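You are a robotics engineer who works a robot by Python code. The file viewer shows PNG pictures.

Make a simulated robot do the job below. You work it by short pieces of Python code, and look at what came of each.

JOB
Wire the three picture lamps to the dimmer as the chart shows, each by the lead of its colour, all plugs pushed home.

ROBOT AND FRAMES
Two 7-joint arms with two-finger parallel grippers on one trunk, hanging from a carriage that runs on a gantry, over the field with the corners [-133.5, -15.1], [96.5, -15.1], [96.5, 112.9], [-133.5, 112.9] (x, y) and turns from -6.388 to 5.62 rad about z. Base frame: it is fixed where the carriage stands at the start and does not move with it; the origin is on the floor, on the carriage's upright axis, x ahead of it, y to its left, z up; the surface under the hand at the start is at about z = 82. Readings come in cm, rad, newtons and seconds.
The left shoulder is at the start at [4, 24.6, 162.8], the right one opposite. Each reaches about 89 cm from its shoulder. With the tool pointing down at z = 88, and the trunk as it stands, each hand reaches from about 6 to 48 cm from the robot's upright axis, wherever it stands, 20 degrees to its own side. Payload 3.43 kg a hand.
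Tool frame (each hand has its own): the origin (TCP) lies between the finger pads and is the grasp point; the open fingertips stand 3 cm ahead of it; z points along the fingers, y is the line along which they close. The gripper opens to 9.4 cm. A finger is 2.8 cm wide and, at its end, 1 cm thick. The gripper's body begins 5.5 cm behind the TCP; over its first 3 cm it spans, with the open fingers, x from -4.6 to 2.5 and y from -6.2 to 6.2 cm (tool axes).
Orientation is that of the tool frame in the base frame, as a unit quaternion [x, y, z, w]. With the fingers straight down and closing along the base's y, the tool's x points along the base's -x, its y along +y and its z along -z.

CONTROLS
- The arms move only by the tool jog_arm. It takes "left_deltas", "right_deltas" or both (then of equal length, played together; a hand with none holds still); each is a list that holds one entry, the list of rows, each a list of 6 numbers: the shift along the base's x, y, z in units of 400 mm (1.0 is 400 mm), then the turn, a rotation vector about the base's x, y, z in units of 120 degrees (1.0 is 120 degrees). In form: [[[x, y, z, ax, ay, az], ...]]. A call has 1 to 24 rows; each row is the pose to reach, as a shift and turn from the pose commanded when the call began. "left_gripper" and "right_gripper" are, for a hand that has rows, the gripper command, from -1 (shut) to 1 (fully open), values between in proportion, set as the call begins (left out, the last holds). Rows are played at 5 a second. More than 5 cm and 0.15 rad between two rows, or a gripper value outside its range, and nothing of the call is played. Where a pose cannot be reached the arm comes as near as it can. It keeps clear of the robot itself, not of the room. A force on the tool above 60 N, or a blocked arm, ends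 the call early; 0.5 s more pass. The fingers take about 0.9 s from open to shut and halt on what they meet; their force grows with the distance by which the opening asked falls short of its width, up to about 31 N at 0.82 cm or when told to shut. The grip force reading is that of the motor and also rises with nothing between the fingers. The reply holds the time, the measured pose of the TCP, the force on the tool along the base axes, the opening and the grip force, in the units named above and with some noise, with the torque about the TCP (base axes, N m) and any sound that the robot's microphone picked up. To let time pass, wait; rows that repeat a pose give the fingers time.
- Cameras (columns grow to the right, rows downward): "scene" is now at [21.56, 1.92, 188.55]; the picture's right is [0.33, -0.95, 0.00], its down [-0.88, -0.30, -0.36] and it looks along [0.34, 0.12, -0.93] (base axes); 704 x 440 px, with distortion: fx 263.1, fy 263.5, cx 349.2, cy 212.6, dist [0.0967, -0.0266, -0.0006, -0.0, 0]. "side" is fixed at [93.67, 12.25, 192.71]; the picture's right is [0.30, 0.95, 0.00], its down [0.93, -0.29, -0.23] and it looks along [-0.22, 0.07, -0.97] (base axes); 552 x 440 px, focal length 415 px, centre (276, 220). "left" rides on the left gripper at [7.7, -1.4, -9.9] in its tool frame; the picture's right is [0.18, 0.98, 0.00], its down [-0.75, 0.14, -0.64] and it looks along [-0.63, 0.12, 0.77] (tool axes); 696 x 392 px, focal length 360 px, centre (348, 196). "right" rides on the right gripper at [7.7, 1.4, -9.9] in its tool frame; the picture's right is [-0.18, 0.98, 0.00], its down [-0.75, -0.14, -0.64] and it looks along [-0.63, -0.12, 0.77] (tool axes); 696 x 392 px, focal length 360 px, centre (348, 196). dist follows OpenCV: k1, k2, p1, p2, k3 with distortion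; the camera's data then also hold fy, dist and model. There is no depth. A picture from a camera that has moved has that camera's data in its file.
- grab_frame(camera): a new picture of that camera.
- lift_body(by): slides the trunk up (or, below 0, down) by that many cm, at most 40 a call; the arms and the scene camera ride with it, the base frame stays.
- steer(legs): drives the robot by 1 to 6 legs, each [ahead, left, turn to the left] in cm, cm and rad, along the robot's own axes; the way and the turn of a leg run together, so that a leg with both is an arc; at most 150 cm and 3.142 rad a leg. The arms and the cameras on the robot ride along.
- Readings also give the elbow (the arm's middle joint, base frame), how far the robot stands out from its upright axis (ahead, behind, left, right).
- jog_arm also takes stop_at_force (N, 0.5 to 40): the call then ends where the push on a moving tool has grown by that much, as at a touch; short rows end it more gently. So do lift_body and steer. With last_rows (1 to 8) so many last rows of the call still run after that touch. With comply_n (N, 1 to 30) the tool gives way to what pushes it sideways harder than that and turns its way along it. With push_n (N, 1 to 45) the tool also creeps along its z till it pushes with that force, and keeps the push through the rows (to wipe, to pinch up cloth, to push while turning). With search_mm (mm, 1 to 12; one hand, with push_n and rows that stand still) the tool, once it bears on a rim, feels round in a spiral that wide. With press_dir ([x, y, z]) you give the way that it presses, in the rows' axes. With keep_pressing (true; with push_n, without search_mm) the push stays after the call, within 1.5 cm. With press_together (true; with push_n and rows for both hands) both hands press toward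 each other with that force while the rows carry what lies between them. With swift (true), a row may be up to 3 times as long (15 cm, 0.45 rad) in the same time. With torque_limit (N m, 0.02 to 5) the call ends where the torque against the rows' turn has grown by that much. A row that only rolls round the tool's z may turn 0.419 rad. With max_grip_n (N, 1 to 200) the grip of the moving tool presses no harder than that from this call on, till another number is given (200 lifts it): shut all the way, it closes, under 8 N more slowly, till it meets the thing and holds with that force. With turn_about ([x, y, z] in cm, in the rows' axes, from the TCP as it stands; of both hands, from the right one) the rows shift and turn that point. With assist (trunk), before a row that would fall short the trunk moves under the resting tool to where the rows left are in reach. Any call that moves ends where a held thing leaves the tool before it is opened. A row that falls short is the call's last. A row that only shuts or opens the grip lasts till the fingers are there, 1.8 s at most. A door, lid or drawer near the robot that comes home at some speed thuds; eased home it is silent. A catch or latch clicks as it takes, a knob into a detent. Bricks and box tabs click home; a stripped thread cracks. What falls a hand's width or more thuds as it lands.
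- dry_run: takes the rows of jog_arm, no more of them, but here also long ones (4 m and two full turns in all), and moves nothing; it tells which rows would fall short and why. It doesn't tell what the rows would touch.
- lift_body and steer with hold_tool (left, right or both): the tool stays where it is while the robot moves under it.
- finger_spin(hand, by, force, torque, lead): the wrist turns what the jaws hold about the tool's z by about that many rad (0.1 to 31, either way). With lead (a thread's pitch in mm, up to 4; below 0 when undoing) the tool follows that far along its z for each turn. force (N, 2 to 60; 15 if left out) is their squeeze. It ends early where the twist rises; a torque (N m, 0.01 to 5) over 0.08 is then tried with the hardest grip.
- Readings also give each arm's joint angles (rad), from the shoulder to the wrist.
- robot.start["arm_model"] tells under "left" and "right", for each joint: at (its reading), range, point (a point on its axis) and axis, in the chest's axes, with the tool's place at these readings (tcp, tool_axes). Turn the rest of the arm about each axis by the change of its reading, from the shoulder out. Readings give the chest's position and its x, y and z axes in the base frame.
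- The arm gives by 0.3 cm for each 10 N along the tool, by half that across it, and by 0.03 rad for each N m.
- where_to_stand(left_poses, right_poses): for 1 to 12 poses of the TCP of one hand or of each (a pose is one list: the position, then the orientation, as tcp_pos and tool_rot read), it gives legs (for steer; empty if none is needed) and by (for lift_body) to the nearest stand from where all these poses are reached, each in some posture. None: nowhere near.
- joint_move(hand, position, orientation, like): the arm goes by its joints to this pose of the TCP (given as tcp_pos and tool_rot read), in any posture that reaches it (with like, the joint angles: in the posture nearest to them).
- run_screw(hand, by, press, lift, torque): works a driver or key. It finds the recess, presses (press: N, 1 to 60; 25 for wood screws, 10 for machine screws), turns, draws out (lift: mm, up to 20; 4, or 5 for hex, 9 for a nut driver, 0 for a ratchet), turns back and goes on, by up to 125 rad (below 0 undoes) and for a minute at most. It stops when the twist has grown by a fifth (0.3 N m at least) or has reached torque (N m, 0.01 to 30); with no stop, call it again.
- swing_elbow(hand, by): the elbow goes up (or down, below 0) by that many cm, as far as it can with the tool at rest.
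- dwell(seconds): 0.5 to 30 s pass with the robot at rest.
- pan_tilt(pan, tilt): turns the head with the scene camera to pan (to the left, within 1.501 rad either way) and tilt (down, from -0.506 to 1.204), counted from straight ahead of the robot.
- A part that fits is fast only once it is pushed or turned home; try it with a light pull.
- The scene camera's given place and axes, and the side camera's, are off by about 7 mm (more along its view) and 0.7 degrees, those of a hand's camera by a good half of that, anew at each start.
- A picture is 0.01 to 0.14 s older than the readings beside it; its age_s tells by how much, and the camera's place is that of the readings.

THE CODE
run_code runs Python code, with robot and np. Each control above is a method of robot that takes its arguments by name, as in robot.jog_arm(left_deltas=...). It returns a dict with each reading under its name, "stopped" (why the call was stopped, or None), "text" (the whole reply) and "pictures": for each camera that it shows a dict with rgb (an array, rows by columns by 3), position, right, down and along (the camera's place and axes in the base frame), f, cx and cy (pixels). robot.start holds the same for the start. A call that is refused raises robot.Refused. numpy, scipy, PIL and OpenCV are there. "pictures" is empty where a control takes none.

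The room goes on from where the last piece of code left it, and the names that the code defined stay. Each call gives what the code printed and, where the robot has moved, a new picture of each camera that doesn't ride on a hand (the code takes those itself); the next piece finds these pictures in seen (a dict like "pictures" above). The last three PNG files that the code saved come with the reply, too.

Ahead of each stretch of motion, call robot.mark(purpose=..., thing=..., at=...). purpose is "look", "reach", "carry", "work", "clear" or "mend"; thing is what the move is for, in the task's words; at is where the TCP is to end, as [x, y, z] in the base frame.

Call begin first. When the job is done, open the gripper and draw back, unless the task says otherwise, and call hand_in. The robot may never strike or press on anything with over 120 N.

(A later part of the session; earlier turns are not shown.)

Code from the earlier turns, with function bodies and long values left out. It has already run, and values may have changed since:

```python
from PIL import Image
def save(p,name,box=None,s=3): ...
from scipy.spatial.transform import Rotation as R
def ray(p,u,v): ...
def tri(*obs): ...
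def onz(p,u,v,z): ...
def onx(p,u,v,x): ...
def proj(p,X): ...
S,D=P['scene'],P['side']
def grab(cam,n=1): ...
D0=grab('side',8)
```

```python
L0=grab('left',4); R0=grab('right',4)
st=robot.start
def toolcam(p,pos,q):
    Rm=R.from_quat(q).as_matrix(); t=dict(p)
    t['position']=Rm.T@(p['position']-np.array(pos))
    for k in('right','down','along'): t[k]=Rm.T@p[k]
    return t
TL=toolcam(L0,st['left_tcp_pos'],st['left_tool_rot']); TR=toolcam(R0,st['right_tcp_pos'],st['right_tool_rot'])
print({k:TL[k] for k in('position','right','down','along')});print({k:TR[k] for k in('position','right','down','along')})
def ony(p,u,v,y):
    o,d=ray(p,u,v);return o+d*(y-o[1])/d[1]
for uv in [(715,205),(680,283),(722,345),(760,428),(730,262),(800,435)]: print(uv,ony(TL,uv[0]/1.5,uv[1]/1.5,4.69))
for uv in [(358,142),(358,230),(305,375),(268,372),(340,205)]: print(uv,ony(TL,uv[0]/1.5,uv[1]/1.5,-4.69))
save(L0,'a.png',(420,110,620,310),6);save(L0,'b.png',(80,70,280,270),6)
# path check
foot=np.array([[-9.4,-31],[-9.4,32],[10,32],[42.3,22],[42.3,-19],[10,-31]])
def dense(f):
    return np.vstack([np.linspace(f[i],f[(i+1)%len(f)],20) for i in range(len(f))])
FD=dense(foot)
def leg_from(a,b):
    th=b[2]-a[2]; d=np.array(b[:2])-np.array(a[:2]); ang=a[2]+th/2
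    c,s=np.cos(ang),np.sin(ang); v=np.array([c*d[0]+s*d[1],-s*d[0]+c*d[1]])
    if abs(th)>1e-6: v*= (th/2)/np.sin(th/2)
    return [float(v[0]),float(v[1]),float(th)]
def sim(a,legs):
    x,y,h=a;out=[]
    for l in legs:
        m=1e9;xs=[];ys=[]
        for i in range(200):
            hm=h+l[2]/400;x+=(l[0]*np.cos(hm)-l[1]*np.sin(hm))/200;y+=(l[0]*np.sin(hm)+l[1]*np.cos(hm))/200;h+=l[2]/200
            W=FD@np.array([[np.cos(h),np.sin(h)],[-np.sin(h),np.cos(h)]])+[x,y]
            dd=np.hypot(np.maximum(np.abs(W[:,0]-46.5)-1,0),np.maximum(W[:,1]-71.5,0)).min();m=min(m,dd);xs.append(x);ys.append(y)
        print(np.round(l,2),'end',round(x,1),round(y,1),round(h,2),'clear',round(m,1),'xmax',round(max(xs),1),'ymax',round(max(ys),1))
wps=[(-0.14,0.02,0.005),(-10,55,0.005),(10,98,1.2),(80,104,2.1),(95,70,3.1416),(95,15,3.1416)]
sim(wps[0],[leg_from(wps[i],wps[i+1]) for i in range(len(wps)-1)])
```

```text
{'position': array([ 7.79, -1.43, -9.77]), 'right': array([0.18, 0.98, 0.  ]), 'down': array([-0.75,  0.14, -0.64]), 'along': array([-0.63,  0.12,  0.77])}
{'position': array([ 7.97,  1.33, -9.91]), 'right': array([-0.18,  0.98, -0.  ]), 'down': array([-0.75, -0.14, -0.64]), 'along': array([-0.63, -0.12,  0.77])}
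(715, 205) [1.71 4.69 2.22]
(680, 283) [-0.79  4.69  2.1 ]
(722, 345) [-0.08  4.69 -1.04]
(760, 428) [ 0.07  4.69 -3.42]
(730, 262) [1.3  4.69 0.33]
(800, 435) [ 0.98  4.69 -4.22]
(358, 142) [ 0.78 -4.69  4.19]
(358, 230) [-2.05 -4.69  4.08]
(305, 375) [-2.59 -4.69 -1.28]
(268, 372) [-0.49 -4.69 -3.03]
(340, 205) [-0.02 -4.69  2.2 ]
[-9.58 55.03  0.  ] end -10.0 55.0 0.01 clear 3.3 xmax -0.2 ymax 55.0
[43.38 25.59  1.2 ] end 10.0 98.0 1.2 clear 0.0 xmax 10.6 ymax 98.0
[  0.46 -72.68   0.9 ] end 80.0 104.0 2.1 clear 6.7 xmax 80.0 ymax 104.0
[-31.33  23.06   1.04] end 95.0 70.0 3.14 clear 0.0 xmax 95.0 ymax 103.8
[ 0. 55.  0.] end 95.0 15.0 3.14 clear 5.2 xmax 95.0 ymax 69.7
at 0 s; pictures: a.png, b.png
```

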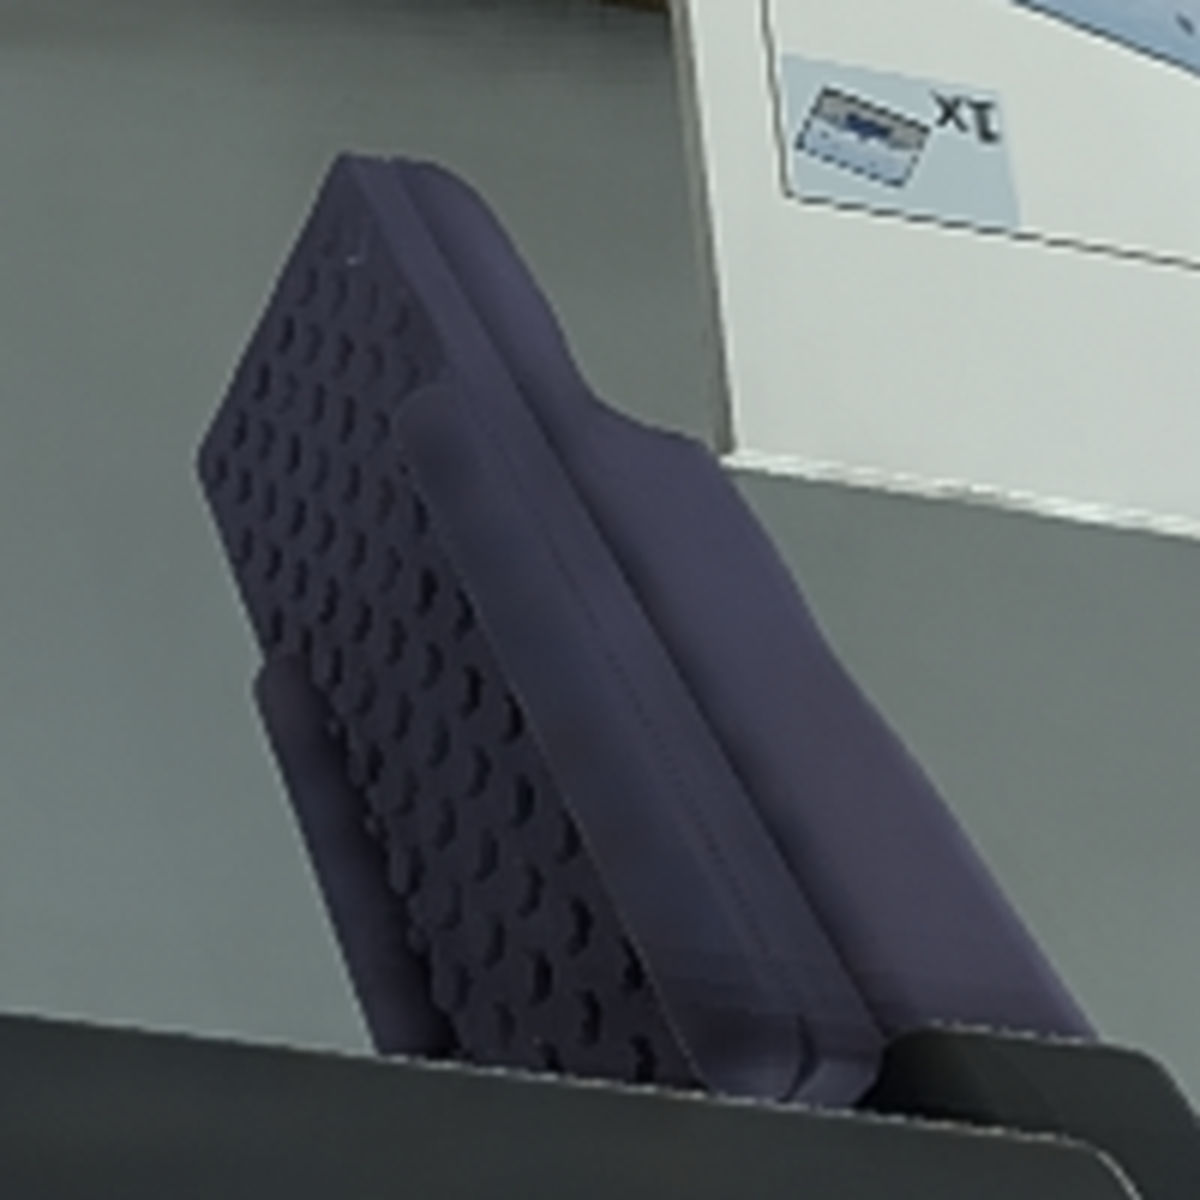

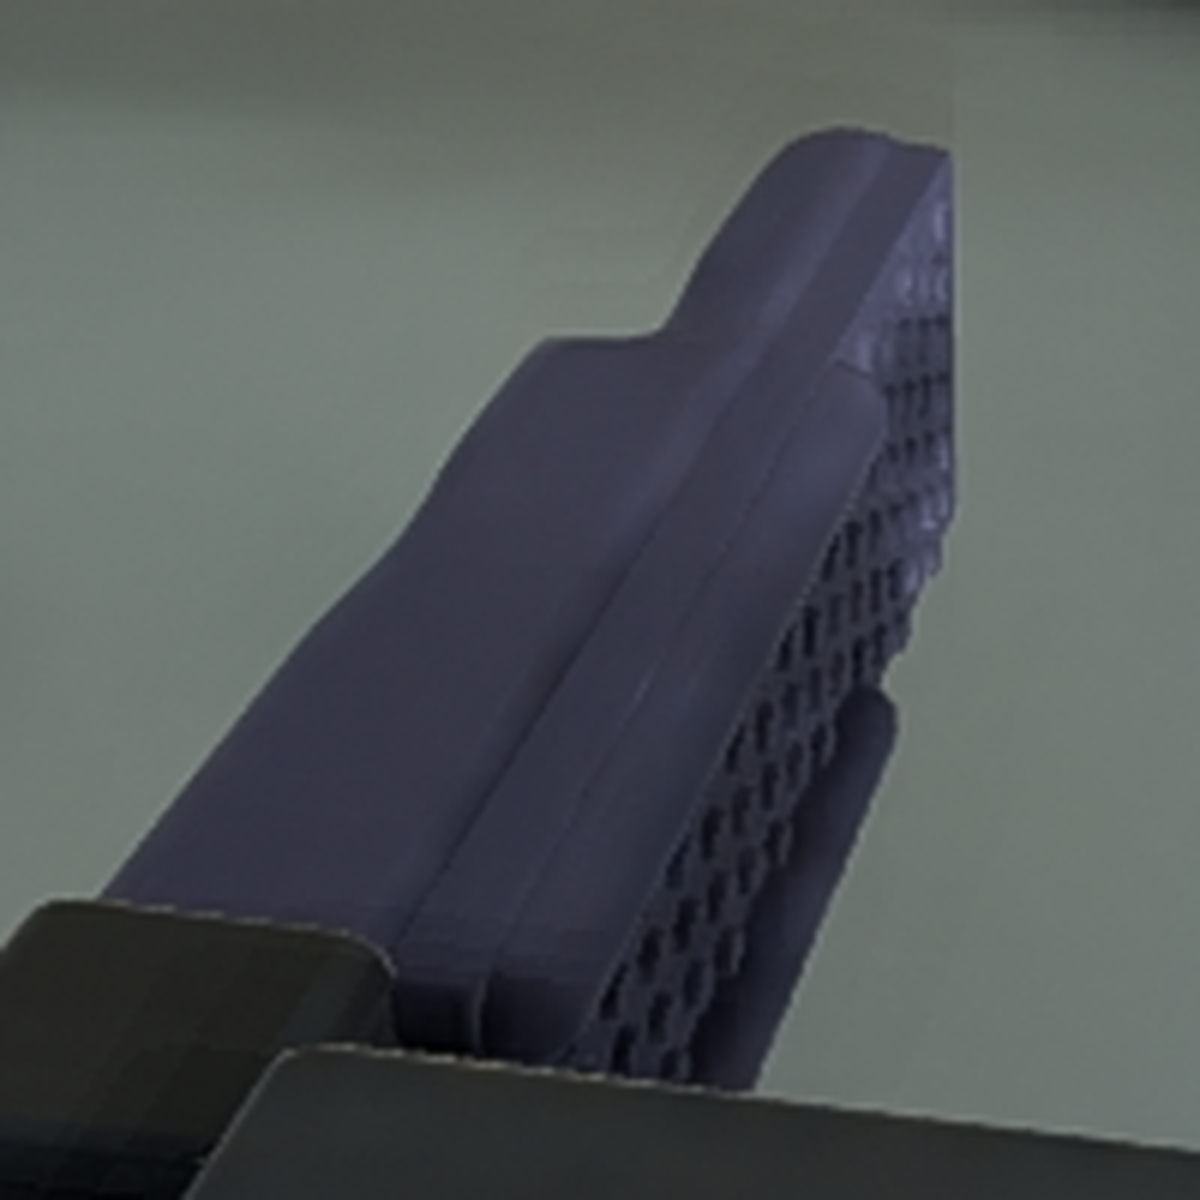

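```python
from scipy.optimize import least_squares
AM=robot.start['arm_model']
def fk(hand,q):
    m=AM[hand];Rt=np.eye(3);t=np.zeros(3);pts=[]
    for i in range(7):
        a=np.array(m['axis'][i]);p=np.array(m['point'][i])
        pts.append(Rt@p+t)
        Ri=R.from_rotvec(a/np.linalg.norm(a)*(q[i]-m['at'][i])).as_matrix()
        t=t+Rt@(p-Ri@p);Rt=Rt@Ri
    return Rt@np.array(m['tcp'])+t,Rt@np.array(m['tool_axes']).T,pts
def toolR(yaw,tilt):
    # yaw: direction in which the plug's tip points (base), tilt: fingers lean toward that way
    f=np.array([np.cos(yaw),np.sin(yaw),0]);up=np.array([0,0,1.])
    z=f*np.sin(tilt)-up*np.cos(tilt);x=-f*np.cos(tilt)-up*np.sin(tilt);y=np.cross(z,x)
    return np.array([x,y,z]).T
def ik(hand,pos,Rm,stand,h,q0=None):
    Rz=R.from_euler('z',stand[2]).as_matrix();pc=Rz.T@(np.array(pos)-[stand[0],stand[1],h]);Rc=Rz.T@Rm
    rg=np.array(AM[hand]['range']);q0=np.array(AM[hand]['at']) if q0 is None else np.array(q0)
    def res(q):
        p,Rr,_=fk(hand,q)
        mar=np.maximum(0,0.3-np.minimum(q-rg[:,0],rg[:,1]-q))
        return np.r_[p-pc,30*R.from_matrix(Rr@Rc.T).as_rotvec(),0.05*(q-q0),0.5*mar]
    s=least_squares(res,np.clip(q0,rg[:,0]+1e-3,rg[:,1]-1e-3),bounds=(rg[:,0],rg[:,1]))
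    e=np.linalg.norm(s.fun[:6]);mar=np.minimum(s.x-rg[:,0],rg[:,1]-s.x).min()
    el=Rz@fk(hand,s.x)[2][3]+[stand[0],stand[1],h]
    return s.x,round(e,2),round(mar,2),el
t=np.radians(20)
for h in (162.8,150,143):
  for y0 in (10,20):
    print('h',h,'y0',y0)
    for n,pos,yaw in [('o',(62,-5,85.2),-1.85),('w',(82,-1,85.2),-0.9),('y',(81,-11,85.2),-1.45),('red',(62,-9,88),np.pi),('blue',(60,9,88),np.pi),('A',(60,28,88),np.pi),('C',(60,39,88),np.pi)]:
        s=''
        for hand in('left','right'):
            q,e,m,el=ik(hand,pos,toolR(yaw,t),(96,y0,np.pi),h); s+=f' | {hand[0]} e{e} m{m} {q}'
        print(n,s)
```

```text
h 162.8 y0 10
o  | l e0.0 m0.29 [ 0.16 -0.11 -0.62  0.59  0.51 -0.84  1.55] | r e3.7 m0.0 [ 0.34 -0.4  -0.58  0.21 -0.08 -0.4  -0.58]
w  | l e0.0 m0.27 [-0.22 -0.13 -0.58  0.91  0.69 -1.04  2.27] | r e0.0 m0.21 [ 0.14 -0.2  -1.09  0.54 -0.42 -0.58 -0.87]
y  | l e0.0 m0.29 [-0.35 -0.11 -0.31  1.08  0.76 -0.75  1.43] | r e2.37 m0.0 [ 0.14 -0.4  -1.21  0.33 -0.15 -0.42 -0.37]
red  | l e0.0 m0.51 [-0.18  0.11 -0.35  1.17  0.1  -0.63  0.29] | r e5.28 m0.0 [ 0.38 -0.4  -1.52  0.38 -0.02 -0.72  1.54]
blue  | l e0.0 m0.29 [ 0.09 -0.11 -0.8   0.79  0.33 -0.66  0.57] | r e0.0 m0.29 [ 0.16 -0.12 -0.94  0.72  0.29 -0.68  0.75]
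A  | l e5.27 m0.0 [ 0.4  -0.4  -1.48  0.35 -0.02 -0.69  1.51] | r e0.0 m0.53 [-0.11  0.13 -0.42  1.11  0.1  -0.64  0.38]
C  | l e12.23 m0.0 [ 0.4  -0.4  -1.51  0.5  -0.03 -0.76  1.54] | r e0.0 m0.61 [-0.15  0.21 -0.17  1.12 -0.12 -0.59  0.32]
h 162.8 y0 20
o  | l e0.0 m0.34 [ 0.05 -0.06 -0.25  0.77  0.54 -0.74  1.16] | r e8.9 m0.0 [ 0.36 -0.4  -1.14  0.33 -0.18 -0.42  0.03]
w  | l e0.0 m0.28 [-0.32 -0.12 -0.24  1.07  0.72 -0.94  1.9 ] | r e3.66 m0.0 [ 0.12 -0.4  -0.99  0.37 -0.24 -0.6  -1.05]
y  | l e0.0 m0.3 [-0.39 -0.1   0.02  1.17  0.58 -0.7   1.23] | r e8.78 m0.0 [ 0.15 -0.4  -1.39  0.48 -0.16 -0.48 -0.16]
red  | l e0.0 m0.58 [-0.21  0.18 -0.11  1.17 -0.11 -0.59  0.25] | r e11.72 m0.0 [ 0.38 -0.4  -1.54  0.51 -0.02 -0.77  1.56]
blue  | l e0.0 m0.41 [-0.06  0.01 -0.51  1.03  0.24 -0.65  0.34] | r e1.52 m0.0 [ 0.4  -0.4  -1.44  0.22 -0.01 -0.61  1.46]
A  | l e0.14 m0.03 [ 0.4  -0.37 -1.41  0.21  0.01 -0.59  1.42] | r e0.0 m0.41 [-0.01  0.01 -0.64  0.98  0.26 -0.66  0.45]
C  | l e5.85 m0.0 [ 0.4  -0.4  -1.49  0.37 -0.02 -0.7   1.51] | r e0.0 m0.54 [-0.11  0.14 -0.4   1.12  0.08 -0.64  0.37]
h 150 y0 10
o  | l e0.0 m0.33 [-0.03 -0.02 -0.69  1.26  1.13 -1.18  0.91] | r e0.0 m0.28 [ 0.23 -0.12 -0.92  0.99 -0.36 -0.87 -0.03]
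w  | l e0.0 m0.29 [-0.16  0.21 -1.12  1.5   1.17 -1.6   2.2 ] | r e0.0 m0.44 [-0.04  0.04 -0.98  1.33 -0.71 -1.06 -0.61]
y  | l e0.0 m0.29 [-0.3   0.38 -0.98  1.65  1.18 -1.36  1.58] | r e0.0 m0.28 [ 0.06 -0.12 -1.24  1.13 -0.27 -0.93 -0.2 ]
red  | l e0.0 m0.6 [-0.35  0.2  -0.34  1.72  0.14 -1.    0.27] | r e0.0 m0.11 [ 0.38 -0.29 -1.39  0.85  0.05 -1.14  1.35]
blue  | l e0.0 m0.48 [-0.02  0.07 -0.9   1.43  0.54 -1.08  0.39] | r e0.0 m0.49 [ 0.05  0.08 -1.    1.4   0.48 -1.12  0.55]
A  | l e0.0 m0.12 [ 0.39 -0.28 -1.34  0.84  0.06 -1.12  1.3 ] | r e0.0 m0.64 [-0.27  0.24 -0.41  1.68  0.11 -1.02  0.38]
C  | l e6.01 m0.0 [ 0.46 -0.4  -1.43  0.73 -0.1  -1.04  1.54] | r e0.0 m0.58 [-0.35  0.18  0.01  1.68 -0.25 -0.96  0.32]
h 150 y0 20
o  | l e0.0 m0.5 [-0.14  0.1  -0.46  1.42  0.93 -1.17  0.89] | r e1.06 m0.0 [ 0.44 -0.4  -1.16  0.53 -0.35 -0.67  0.21]
w  | l e0.0 m0.29 [-0.36  0.28 -0.78  1.63  1.17 -1.47  1.91] | r e0.0 m0.19 [ 0.13 -0.21 -1.16  0.98 -0.62 -0.96 -0.51]
y  | l e0.0 m0.3 [-0.61 -0.1  -0.09  1.73  0.94 -0.97  0.88] | r e1.74 m0.0 [ 0.17 -0.4  -1.36  0.75 -0.26 -0.79 -0.07]
red  | l e0.0 m0.53 [-0.41  0.13  0.06  1.73 -0.23 -0.95  0.23] | r e5.57 m0.0 [ 0.44 -0.4  -1.46  0.75 -0.08 -1.07  1.55]
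blue  | l e0.0 m0.58 [-0.19  0.18 -0.61  1.61  0.35 -1.04  0.31] | r e0.0 m0.29 [ 0.21 -0.11 -1.18  1.12  0.41 -1.14  0.81]
A  | l e0.0 m0.3 [ 0.11 -0.1  -1.06  1.19  0.59 -1.09  0.51] | r e0.0 m0.61 [-0.1   0.21 -0.76  1.57  0.36 -1.08  0.45]
C  | l e0.0 m0.08 [ 0.4  -0.32 -1.35  0.78  0.03 -1.1   1.33] | r e0.0 m0.64 [-0.29  0.23 -0.37  1.68  0.07 -1.01  0.37]
h 143 y0 10
o  | l e0.0 m0.36 [ 0.15  0.36 -1.09  1.62  0.8  -1.64  1.55] | r e0.0 m0.29 [ 0.13 -0.11 -0.81  1.29 -0.41 -1.11 -0.07]
w  | l e0.0 m0.19 [-0.09  0.42 -1.22  1.84  0.75 -1.82  2.72] | r e0.0 m0.4 [-0.16 -0.   -0.81  1.56 -0.96 -1.29 -0.49]
y  | l e0.0 m0.35 [-0.08  0.69 -1.3   1.98  0.79 -1.66  2.24] | r e0.0 m0.32 [-0.   -0.08 -1.18  1.41 -0.34 -1.15 -0.18]
red  | l e0.0 m0.56 [-0.39  0.24 -0.35  1.96  0.16 -1.18  0.27] | r e0.0 m0.2 [ 0.37 -0.2  -1.35  1.16  0.11 -1.36  1.24]
blue  | l e0.0 m0.62 [ 0.09  0.22 -1.07  1.68  0.53 -1.33  0.56] | r e0.0 m0.61 [ 0.15  0.21 -1.13  1.65  0.41 -1.35  0.73]
A  | l e0.0 m0.21 [ 0.37 -0.2  -1.3   1.15  0.15 -1.35  1.16] | r e0.0 m0.6 [-0.31  0.28 -0.4   1.91  0.08 -1.21  0.4 ]
C  | l e3.83 m0.0 [ 0.49 -0.4  -1.37  0.87 -0.15 -1.23  1.53] | r e0.0 m0.46 [-0.39  0.06  0.15  1.91 -0.37 -1.16  0.27]
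h 143 y0 20
o  | l e0.0 m0.48 [-0.05  0.43 -0.78  1.71  0.87 -1.52  1.23] | r e0.0 m0.09 [ 0.42 -0.31 -1.1   0.87 -0.49 -0.92  0.32]
w  | l e0.0 m0.28 [-0.29  0.57 -0.97  1.96  0.84 -1.72  2.45] | r e0.0 m0.22 [ 0.07 -0.18 -1.07  1.25 -0.84 -1.18 -0.35]
y  | l e0.0 m0.3 [-0.49  0.62 -0.75  1.98  1.17 -1.44  1.46] | r e0.0 m0.02 [ 0.15 -0.38 -1.3   0.98 -0.32 -1.03 -0.06]
red  | l e0.0 m0.4 [-0.45 -0.01  0.19  1.96 -0.32 -1.15  0.16] | r e3.43 m0.0 [ 0.46 -0.4  -1.4   0.9  -0.13 -1.25  1.54]
blue  | l e0.0 m0.67 [-0.15  0.3  -0.71  1.84  0.39 -1.25  0.39] | r e0.0 m0.37 [ 0.27 -0.03 -1.25  1.38  0.44 -1.37  0.82]
A  | l e0.0 m0.43 [ 0.22  0.03 -1.22  1.46  0.56 -1.36  0.66] | r e0.0 m0.71 [-0.04  0.34 -0.86  1.81  0.34 -1.29  0.58]
C  | l e0.0 m0.18 [ 0.38 -0.22 -1.31  1.11  0.1  -1.34  1.21] | r e0.0 m0.6 [-0.33  0.27 -0.34  1.92  0.05 -1.2   0.39]
at 0 s; pictures: none, as the robot has not moved
```

```python
c=lambda u,v:(260+u/8-0.5,70+v/8-0.5)
a=onz(D0,*c(990,573),82);print('base corner',a)
b=onx(D0,*c(1033,492),a[0]);print('top corner',b, onx(D0,*c(1357,398),a[0]))
pb=onz(D0,*c(997,380),b[2]);print('pic bottom',pb)
print('pic top',ony(D0,*c(1063,252),pb[1]),onx(D0,*c(1063,252),pb[0]))
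yc=(b[1]+onx(D0,*c(1357,398),a[0])[1])/2
print('tube',ony(D0,*c(1307,236),yc))
print('socket',onx(D0,*c(1178,481),a[0]))
d=onz(D0,*c(168,815),82);print('dimmer',d,onz(D0,*c(693,668),82),onx(D0,*c(166,738),d[0]),onx(D0,*c(730,566),d[0]))
for uv in[(251,756),(379,719),(506,682),(632,644)]:print(onx(D0,*c(*uv),d[0]))
c2=lambda u,v:(110+u/10-0.5,130+v/10-0.5)
for n,(l,r_,s) in dict(red=((358,826),(771,706),(528,732)),blue=((922,660),(1324,538),(1104,556))).items():
    l=onz(D0,*c2(*l),82);r_=onz(D0,*c2(*r_),82);print(n,l,r_,onx(D0,*c2(*s),(l[0]+r_[0])/2))
foot=np.array([[-9.4,-31],[-9.4,32],[10,32],[30,22],[30,-19],[10,-31]]);FD=dense(foot)
wps=[(-0.14,0.02,0.005),(-2,60,0.005),(20,104,1.2),(75,106,2.0),(95.5,75,3.1416),(95.5,12,3.1416)]
sim(wps[0],[leg_from(wps[i],wps[i+1]) for i in range(len(wps)-1)])
```

```text
base corner [56.19 56.37 82.  ]
top corner [56.19 56.08 88.83] [56.19 68.   88.55]
pic bottom [51.96 56.4  88.83]
pic top [51.84 56.4  97.24] [51.96 56.27 97.52]
tube [ 55.15  62.04 100.81]
socket [56.19 62.39 85.67]
dimmer [56.01 25.52 82.  ] [56.39 45.   82.  ] [56.01 25.36 89.56] [56.01 45.07 89.88]
[56.01 28.46 85.45]
[56.01 33.09 85.31]
[56.01 37.72 85.2 ]
[56.01 42.33 85.22]
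red [ 56.03 -13.53  82.  ] [56.14 -1.83 82.  ] [56.09 -7.76 85.57]
blue [56.13  2.51 82.  ] [56.1  14.16 82.  ] [56.11  8.29 85.89]
[-1.56 59.99  0.  ] end -2.0 60.0 0.01 clear 15.6 xmax -0.1 ymax 60.0
[45.73 25.26  1.2 ] end 20.0 104.0 1.2 clear 0.0 xmax 20.4 ymax 104.0
[  0.4  -56.53   0.8 ] end 75.0 106.0 2.0 clear 12.5 xmax 75.0 ymax 106.0
[-35.92  15.86   1.14] end 95.5 75.0 3.14 clear 1.9 xmax 95.5 ymax 105.8
[ 0. 63.  0.] end 95.5 12.0 3.14 clear 18.0 xmax 95.5 ymax 74.7
at 0 s; pictures: none, as the robot has not moved
```

```python
wps=[(-0.14,0.02,0.005),(-1,82,0.005),(24,108,0.9),(76,108,2.0),(95.5,86,3.1416),(95.5,12,3.1416)]
sim(wps[0],[leg_from(wps[i],wps[i+1]) for i in range(len(wps)-1)])
from scipy.spatial.transform import Slerp
CMD={h:(np.array(st[h+'_tcp_pos']),R.from_quat(st[h+'_tool_rot'])) for h in('left','right')}
LAST=dict(st)
def rows_for(hand,way,step=4.0,astep=0.13,n=None,ease=True):
    """way: list of (pos,Rotation); smooth path through them from the commanded pose"""
    p0,r0=CMD[hand]
    ps=np.array([p0]+[np.array(w[0],float) for w in way]);rs=[r0]+[w[1] if isinstance(w[1],R) else R.from_matrix(w[1]) for w in way]
    seg=[max(np.linalg.norm(ps[i+1]-ps[i])/step,(rs[i+1]*rs[i].inv()).magnitude()/astep,1e-3) for i in range(len(way))]
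    T=np.r_[0,np.cumsum(seg)]
    if n is None: n=int(np.ceil(T[-1]))+(1 if ease and T[-1]>2 else 0)
    s=np.arange(1,n+1)/n
    if ease and n>3:
        v=np.ones(n);v[0]=0.6;v[-1]=0.5;s=np.cumsum(v)/v.sum()
    s=np.clip(s*T[-1],0,T[-1]);sl=Slerp(T,R.concatenate(rs))
    from scipy.interpolate import PchipInterpolator
    pp=PchipInterpolator(T,ps)(s) if len(way)>1 else np.array([np.interp(s,T,ps[:,k]) for k in range(3)]).T
    return [list(map(float,np.r_[(pp[i]-p0)/40,(sl(s[i])*r0.inv()).as_rotvec()/np.radians(120)])) for i in range(n)]
def TR_(yaw,tilt): return R.from_matrix(toolR(yaw,np.radians(tilt)))
lr=rows_for('left',[((25,16,116),TR_(0,12))],n=5);rr=rows_for('right',[((25,-16,116),TR_(0,12))],n=5)
r=robot.dry_run(left_deltas=[lr],right_deltas=[rr]);print(r['text'])
```

```text
[-0.45 81.98  0.  ] end -1.0 82.0 0.01 clear 15.5 xmax -0.1 ymax 82.0
[35.01 12.88  0.9 ] end 24.0 108.0 0.9 clear 4.4 xmax 24.0 ymax 108.0
[  6.59 -54.32   1.1 ] end 76.0 108.0 2.0 clear 9.5 xmax 76.0 ymax 108.0
[-29.89   8.43   1.14] end 95.5 86.0 3.14 clear 7.7 xmax 95.5 ymax 107.8
[ 0. 74.  0.] end 95.5 12.0 3.14 clear 18.0 xmax 95.5 ymax 85.6
every row is in reach
at 0 s; pictures: scene, side
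```

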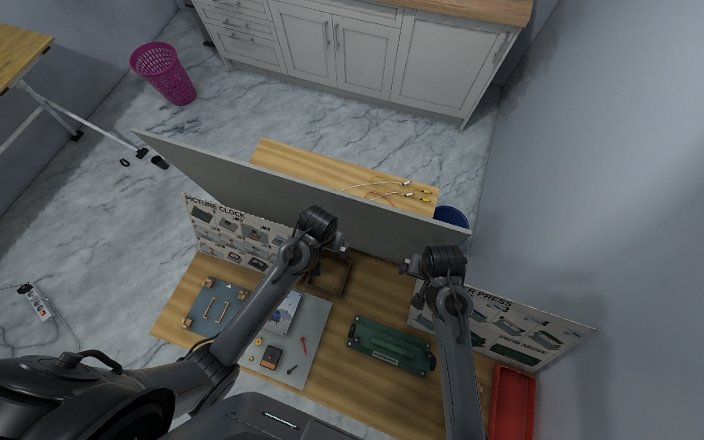

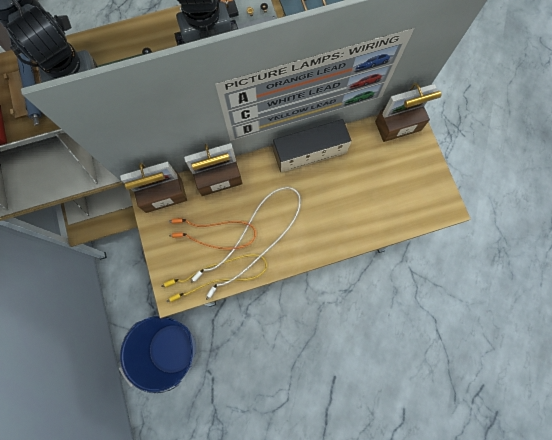

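```python
def show(r):
    global LAST
    LAST=r
    for h in('left','right'):
        print(h,r[h+'_tcp_pos'],r[h+'_tool_rot'],'F',r[h+'_force'],'w',r[h+'_grip_width'],r[h+'_finger_force'])
    print('t',r['time_s'],'stopped',r['stopped'],'base',r['robot x, y, heading'],'chest',r['chest position'])
    known=('time_s','left_','right_','trunk travel','robot x','stands out','chest','head pan')
    ex=[l for l in r['text'].split('\n') if not l.startswith(known)]
    if ex: print(ex)
def upd(hand,row):
    p0,r0=CMD[hand];CMD[hand]=(p0+40*np.array(row[:3]),R.from_rotvec(np.array(row[3:])*np.radians(120))*r0)
def sync(r=None,hands=('left','right')):
    r=r or LAST
    for h in hands: CMD[h]=(np.array(r[h+'_tcp_pos']),R.from_quat(r[h+'_tool_rot']))
def jog(left=None,right=None,**kw):
    a={}
    if left is not None:a['left_deltas']=[left]
    if right is not None:a['right_deltas']=[right]
    r=robot.jog_arm(**a,**kw);show(r)
    for h,rows in(('left',left),('right',right)):
        if rows is not None:
            if r['stopped'] or 'push_n' in kw or 'comply_n' in kw: sync(r,(h,))
            else: upd(h,rows[-1])
    return r
robot.mark(purpose='reach',thing='orange lead, on the far side of the partition',at=[70.5,-4,116])
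r=jog(lr,rr);print(r['stands out'],r['left_elbow'],r['right_elbow'])
so=r['stands out'];foot=np.array([[-so[1],-so[3]],[-so[1],so[2]],[5,so[2]],[so[0],23],[so[0],-23],[5,-so[3]]]);FD=dense(foot)
wps=[tuple(r['robot x, y, heading']),(-3,90,0.005),(24,110,0.9),(80,109,2.0),(95.5,92,3.1416),(95.5,12,3.1416)]
legs=[leg_from(wps[i],wps[i+1]) for i in range(len(wps)-1)]
sim(wps[0],legs)
r=robot.steer(legs=legs[:2]);show(r);sync()
```

```text
left [24.99, 16.02, 115.94] [-0.001, 0.994, 0.0, 0.105] F [-0.4, -0.3, -0.6] w 9.38 0.1
right [24.91, -15.8, 115.9] [0.001, 0.995, 0.0, 0.104] F [0.2, -0.3, 0.3] w 9.41 0.0
t 1.6 stopped None base [-0.14, 0.02, 0.005] chest [0.13, -0.02, 162.83]
["left joints allow a turn about the tool's z of: [4.363, -2.967]", "right joints allow a turn about the tool's z of: [2.967, -4.363]"]
[28.3, 15.1, 46.8, 46.2] [-6.87, 38.73, 133.94] [-7.42, -38.65, 133.53]
[-2.41 89.99  0.  ] end -3.0 90.0 0.01 clear 17.2 xmax -0.2 ymax 90.0
[34.16  6.39  0.9 ] end 24.0 110.0 0.9 clear 0.0 xmax 24.0 ymax 110.0
[  6.06 -58.62   1.1 ] end 80.0 109.0 2.0 clear 1.0 xmax 80.0 ymax 109.8
[-23.48   6.27   1.14] end 95.5 92.0 3.14 clear 0.0 xmax 95.5 ymax 108.9
[ 0. 80.  0.] end 95.5 12.0 3.14 clear 19.7 xmax 95.5 ymax 91.6
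left [30.54, 129.0, 115.96] [-0.321, 0.941, 0.034, 0.098] F [0.2, 0.4, 0.2] w 9.38 0.0
right [49.8, 103.68, 115.85] [-0.32, 0.942, 0.033, 0.097] F [0.1, 0.0, -0.8] w 9.41 0.0
t 12.4 stopped stopped in leg 2: the robot was blocked (the scanner: something stands in an arm's way); the commanded pose is now the measured one base [20.34, 101.15, 0.656] chest [20.51, 101.05, 162.84]
['stops so far: 1', "stopped in leg 2: the robot was blocked (the scanner: something stands in an arm's way); the commanded pose is now the measured one"]
at 12 s; pictures: scene, side
```

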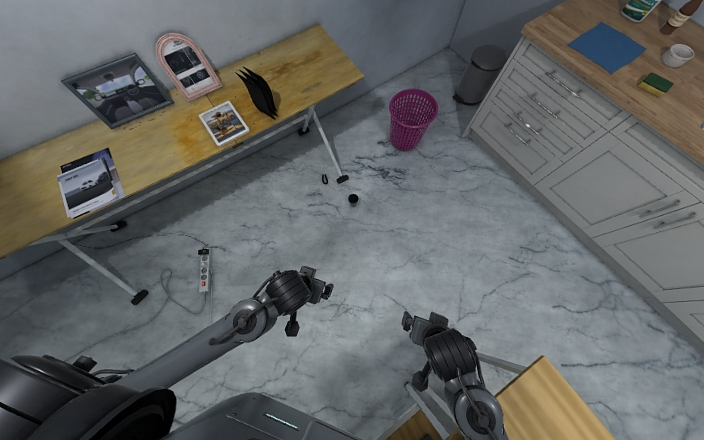

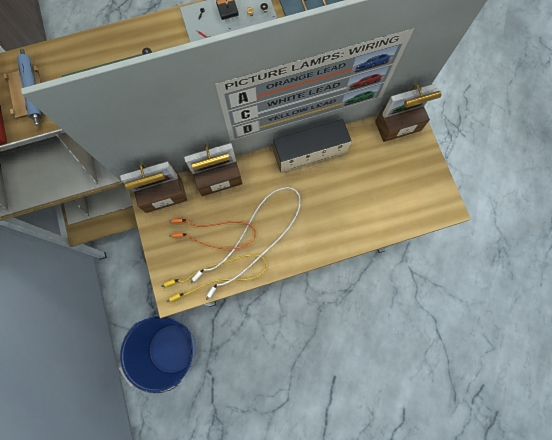

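```python
print(r['text'])
def circ(c,rad): return np.array([[c[0]+rad*np.cos(a),c[1]+rad*np.sin(a)] for a in np.linspace(0,2*np.pi,24)])
FD=np.vstack([circ((-7.3+t_*28,s_*(38.7-t_*22.7)),8) for t_ in np.linspace(0,1,8) for s_ in(1,-1)]+[circ((0,0),16)])
b=tuple(r['robot x, y, heading'])
for wps in ([b,(15,111,0.95),(45,111.5,1.57),(85,110,2.1),(95.5,98,3.1416),(95.5,60,3.1416)],[b,(16,111.5,1.25),(86,109,1.9),(95.5,98,3.1416),(95.5,60,3.1416)]):
    legs=[leg_from(wps[i],wps[i+1]) for i in range(len(wps)-1)];sim(b,legs);print()
```

```text
time_s: 12.4
left_tcp_pos: [30.54, 129.0, 115.96]
left_tool_rot: [-0.321, 0.941, 0.034, 0.098]
left_force: [0.2, 0.4, 0.2]
left_ft_torque: [0.0, 0.0, 0.01]
left_grip_width: 9.38
left_finger_force: 0.0
left_joint angles: [-0.449, 0.485, -0.55, 2.307, 0.087, -1.515, 0.63]
left_elbow: [-8.74, 127.77, 133.87]
right_tcp_pos: [49.8, 103.68, 115.85]
right_tool_rot: [-0.32, 0.942, 0.033, 0.097]
right_force: [0.1, 0.0, -0.8]
right_ft_torque: [0.02, 0.02, 0.0]
right_grip_width: 9.41
right_finger_force: 0.0
right_joint angles: [-0.463, 0.463, -0.515, 2.306, -0.016, -1.513, 0.695]
right_elbow: [37.71, 65.84, 133.93]
trunk travel left (down, up): [-78.1, 0.0]
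robot x, y, heading: [20.34, 101.15, 0.656]
stands out: [28.2, 15.1, 46.8, 46.1]
chest position: [20.51, 101.05, 162.84]
chest axes: [[0.7924, 0.61, 0.0], [-0.61, 0.7924, 0.0], [0.0, 0.0, 1.0]]
head pan, tilt: [0.333, 1.201]
stops so far: 1
stopped in leg 2: the robot was blocked (the scanner: something stands in an arm's way); the commanded pose is now the measured one
[ 3.39 10.72  0.29] end 15.0 111.0 0.95 clear 0.0 xmax 20.3 ymax 111.0
[  9.81 -28.87   0.62] end 45.0 111.5 1.57 clear 3.5 xmax 45.0 ymax 111.5
[-12.03 -38.67   0.53] end 85.0 110.0 2.1 clear 5.7 xmax 85.0 ymax 111.4
[-15.78   5.43   1.04] end 95.5 98.0 3.14 clear 5.7 xmax 95.5 ymax 109.9
[ 0. 38.  0.] end 95.5 60.0 3.14 clear 19.3 xmax 95.5 ymax 97.8

[6.01 9.67 0.59] end 16.0 111.5 1.25 clear 0.0 xmax 20.3 ymax 111.5
[ -2.84 -71.24   0.65] end 86.0 109.0 1.9 clear 10.2 xmax 86.0 ymax 111.4
[-15.08   3.65   1.24] end 95.5 98.0 3.14 clear 4.9 xmax 95.5 ymax 108.9
[ 0. 38.  0.] end 95.5 60.0 3.14 clear 19.3 xmax 95.5 ymax 97.8
at 12 s; pictures: none, as the robot has not moved
```

```python
FD=np.vstack([circ((-7.3+t_*28,s_*(38.7-t_*22.7)),7.5) for t_ in np.linspace(0,1,8) for s_ in(1,-1)]+[circ((0,0),16)])
for wps in ([b,(8,110.5,0.70),(16,112,1.45),(89,111,1.85),(95.5,103,3.1416),(95.5,45,3.1416)],):
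    legs=[leg_from(wps[i],wps[i+1]) for i in range(len(wps)-1)];sim(b,legs);print()
```

```text
[-3.75 15.02  0.04] end 8.0 110.5 0.7 clear 0.0 xmax 20.3 ymax 110.5
[ 5.25 -6.47  0.75] end 16.0 112.0 1.45 clear 5.3 xmax 16.0 ymax 112.0
[ -6.82 -73.18   0.4 ] end 89.0 111.0 1.85 clear 14.5 xmax 89.0 ymax 111.9
[-10.74   2.66   1.29] end 95.5 103.0 3.14 clear 9.2 xmax 95.5 ymax 110.9
[ 0. 58.  0.] end 95.5 45.0 3.14 clear 19.8 xmax 95.5 ymax 102.7
at 12 s; pictures: none, as the robot has not moved
```

```python
robot.mark(purpose='reach',thing='orange lead, on the far side of the partition',at=[70.5,29,116])
r=robot.steer(legs=legs);show(r);sync()
VL=[grab('left',4)];VR=[grab('right',4)]
def saver(p,name,s=2,box=None):
    im=Image.fromarray(p['rgb'])
    if box: im=im.crop(box)
    im=im.resize((int(im.width*s),int(im.height*s)),Image.LANCZOS).rotate(180);im.save(name)
saver(VL[0],'l.png');saver(VR[0],'r.png')
```

```text
left [67.55, 26.13, 116.03] [0.994, -0.025, -0.103, -0.003] F [0.6, 0.2, 0.8] w 9.38 0.1
right [69.22, 57.84, 115.83] [0.994, -0.026, -0.103, -0.003] F [0.0, 0.1, 0.7] w 9.41 0.1
t 25.6 stopped None base [92.97, 40.64, 3.095] chest [93.41, 40.64, 162.74]
['stops so far: 1']
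at 26 s; pictures: scene, side, l.png, r.png
```

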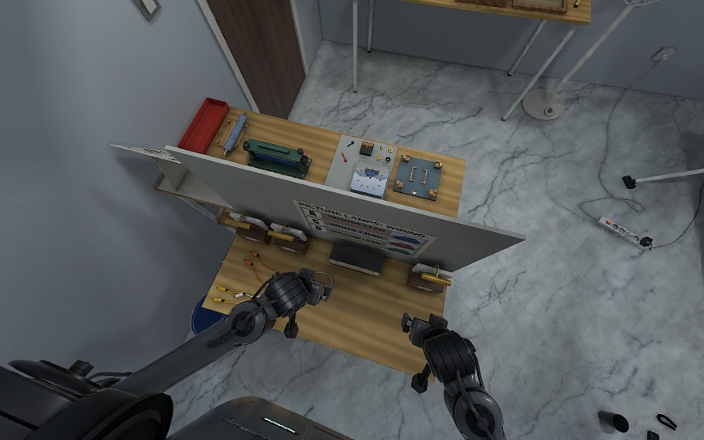

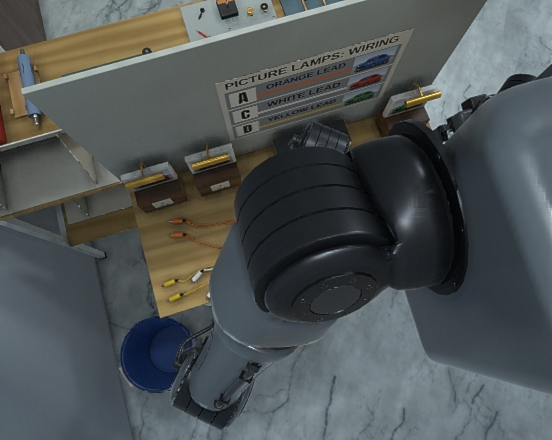

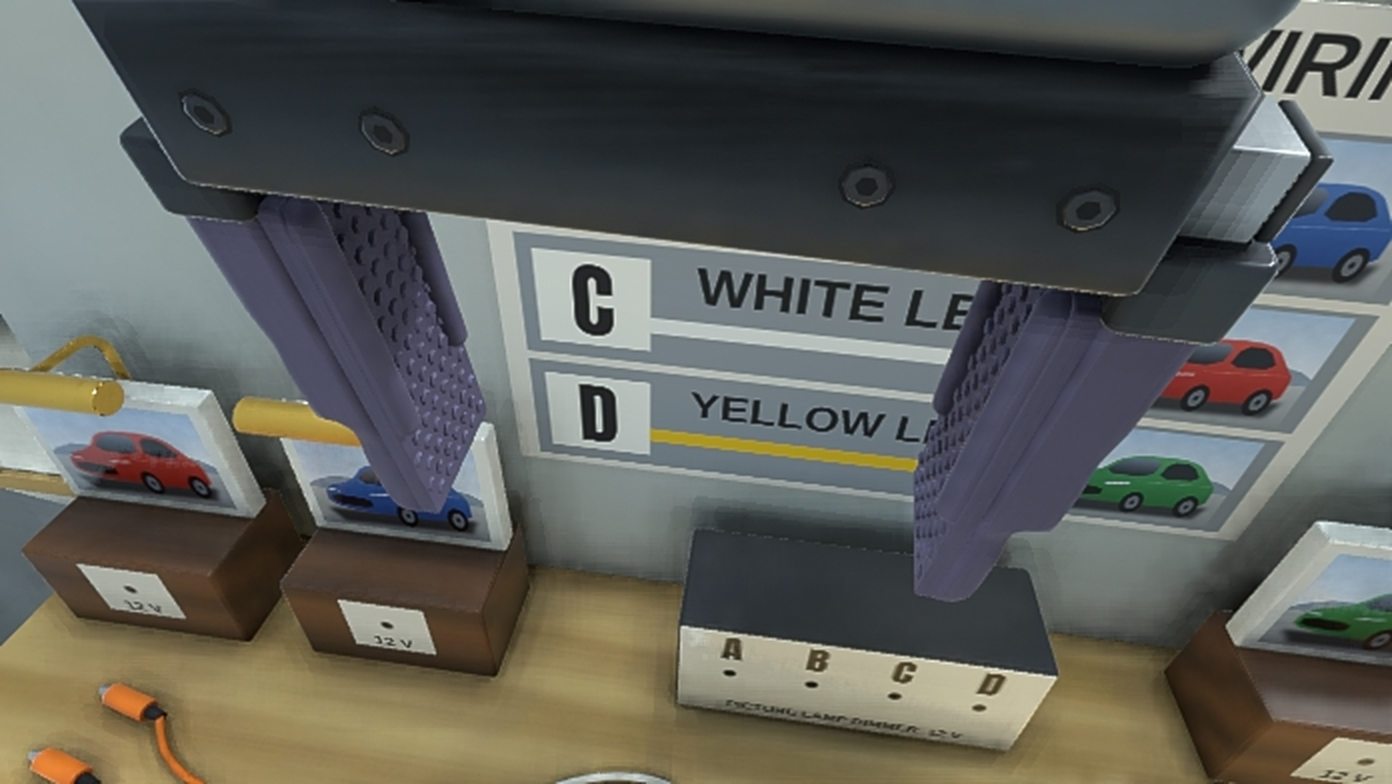

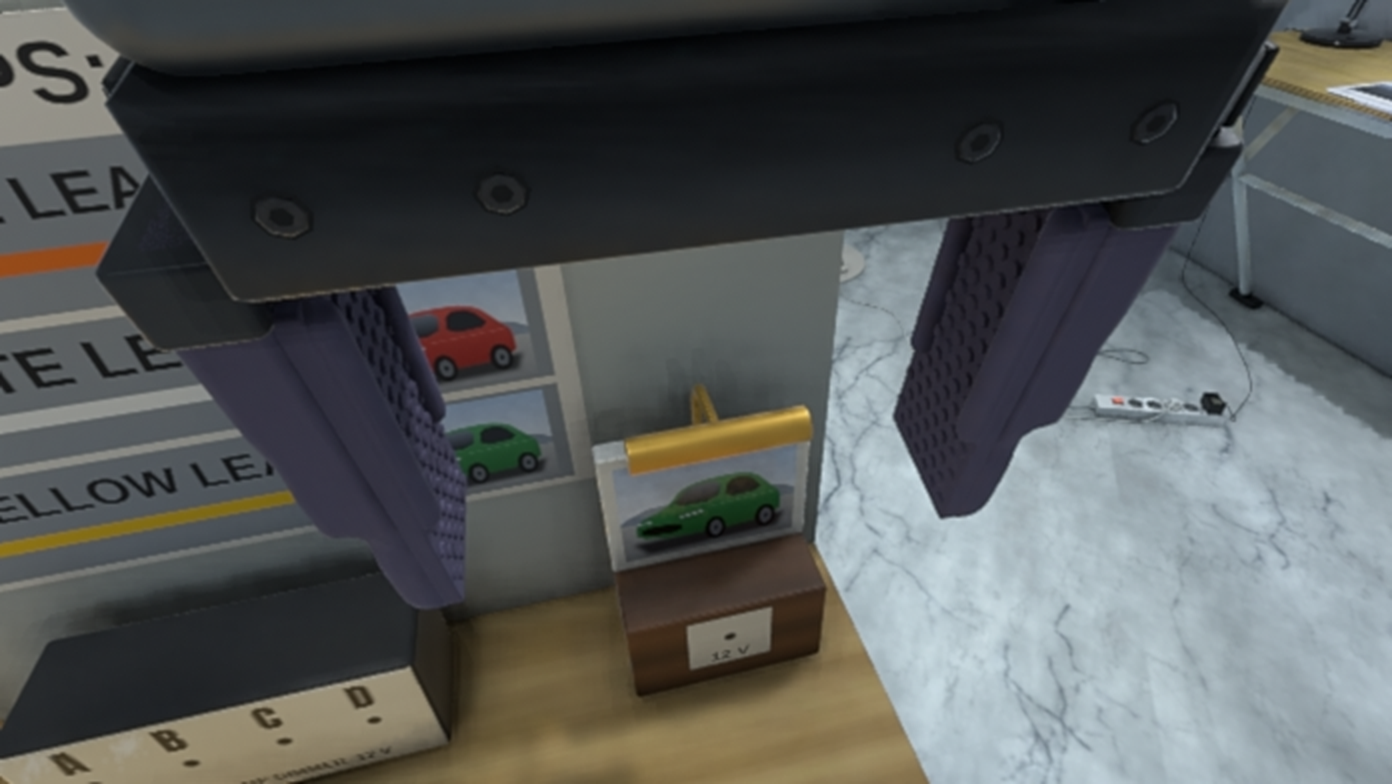

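```python
def grab(cam,n=6):
    ps=[robot.grab_frame(camera=cam)['pictures'][cam] for i in range(n)]
    p=dict(ps[-1]);p['img']=np.mean([q['rgb'].astype(np.float32) for q in ps],0);p['rgb']=np.clip(p['img']+.5,0,255).astype(np.uint8)
    p['sd']=np.std([q['position'] for q in ps],0)
    for k in('position','right','down','along'):p[k]=np.mean([q[k] for q in ps],0)
    p['cam']=cam
    if cam in('left','right'):
        p['tcp']=np.array(LAST[cam+'_tcp_pos']);p['q']=np.array(LAST[cam+'_tool_rot']);p['w']=LAST[cam+'_grip_width']
    return p
VL=[grab('left')];VR=[grab('right')]
print(VL[0]['sd'],VL[0]['position'],toolcam(VL[0],VL[0]['tcp'],VL[0]['q'])['position'],toolcam(VR[0],VR[0]['tcp'],VR[0]['q'])['position'])
def un(u,v,s=2,box=(0,0,696,392)):
    # pixel in a rotated, scaled crop -> pixel in the frame
    return (box[2]-(u+.5)/s-.5, box[3]-(v+.5)/s-.5)
def blob(p,u,v,rad=6):
    g=p['img'].mean(2)
    for it in range(3):
        iu,iv=int(round(u)),int(round(v));u0,v0=max(iu-rad,0),max(iv-rad,0)
        w=g[v0:iv+rad+1,u0:iu+rad+1];yy,xx=np.mgrid[v0:v0+w.shape[0],u0:u0+w.shape[1]]
        m=np.hypot(xx-u,yy-v)<=rad
        bg=np.percentile(w[m],75);lo=w[m].min();a=np.clip((bg-w)/(bg-lo),0,1);a=np.clip((a-.25)/.5,0,1)*m
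        u,v=(a*xx).sum()/a.sum(),(a*yy).sum()/a.sum()
    return float(u),float(v)
OBS=[]
for n,uv in dict(red=(130,589),blue=(387,625),A=(730,673),B=(811,684),C=(894,696),D=(979,708),green=(1365,762)).items():
    o=blob(VL[0],*un(*uv),rad=5);OBS.append((VL[0],n,o));print(n,np.round(o,2),onx(VL[0],*o,56.1))
for n,uv in dict(B=(191,763),C=(284,741),D=(374,720),green=(730,636)).items():
    o=blob(VR[0],*un(*uv),rad=5);OBS.append((VR[0],n,o));print(n,np.round(o,2),onx(VR[0],*o,56.1))
b=tuple(r['robot x, y, heading'])
lg=leg_from(b,(95.3,12,3.1416));sim(b,[lg])
robot.mark(purpose='reach',thing='orange lead',at=[70.5,-4,116])
r=robot.steer(legs=[lg]);show(r);sync()
VL.append(grab('left'));VR.append(grab('right'))
saver(VL[-1],'l.png');saver(VR[-1],'r.png')
```

```text
[0. 0. 0.] [ 77.3   27.12 124.11] [ 7.83 -1.49 -9.89] [ 7.84  1.54 -9.88]
red [630.29  96.75] [56.1  -7.15 88.1 ]
blue [501.99  78.86] [56.1   8.33 88.16]
A [330.62  54.94] [56.1  27.62 88.23]
B [289.65  49.09] [56.1  32.02 88.22]
C [248.16  43.27] [56.1  36.39 88.23]
D [205.85  37.43] [56.1  40.76 88.26]
green [12.58 10.47] [56.1  59.75 88.34]
B [599.69   9.79] [56.1  33.47 87.25]
C [553.16  20.78] [56.1  37.92 87.26]
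D [508.25  31.31] [56.1  42.39 87.25]
green [330.39  73.19] [56.1  61.88 87.26]
[-3.   28.58  0.05] end 95.3 12.0 3.14 clear 16.6 xmax 95.3 ymax 40.5
left [70.44, -4.81, 116.08] [0.995, -0.002, -0.103, 0.0] F [-0.5, 0.1, -0.2] w 9.38 0.1
right [70.72, 26.87, 115.96] [0.995, -0.003, -0.102, 0.002] F [0.2, 0.2, 0.4] w 9.41 0.0
t 27.9 stopped None base [95.43, 11.02, 3.136] chest [95.58, 11.03, 162.72]
['stops so far: 1']
at 28 s; pictures: scene, side, l.png, r.png
```

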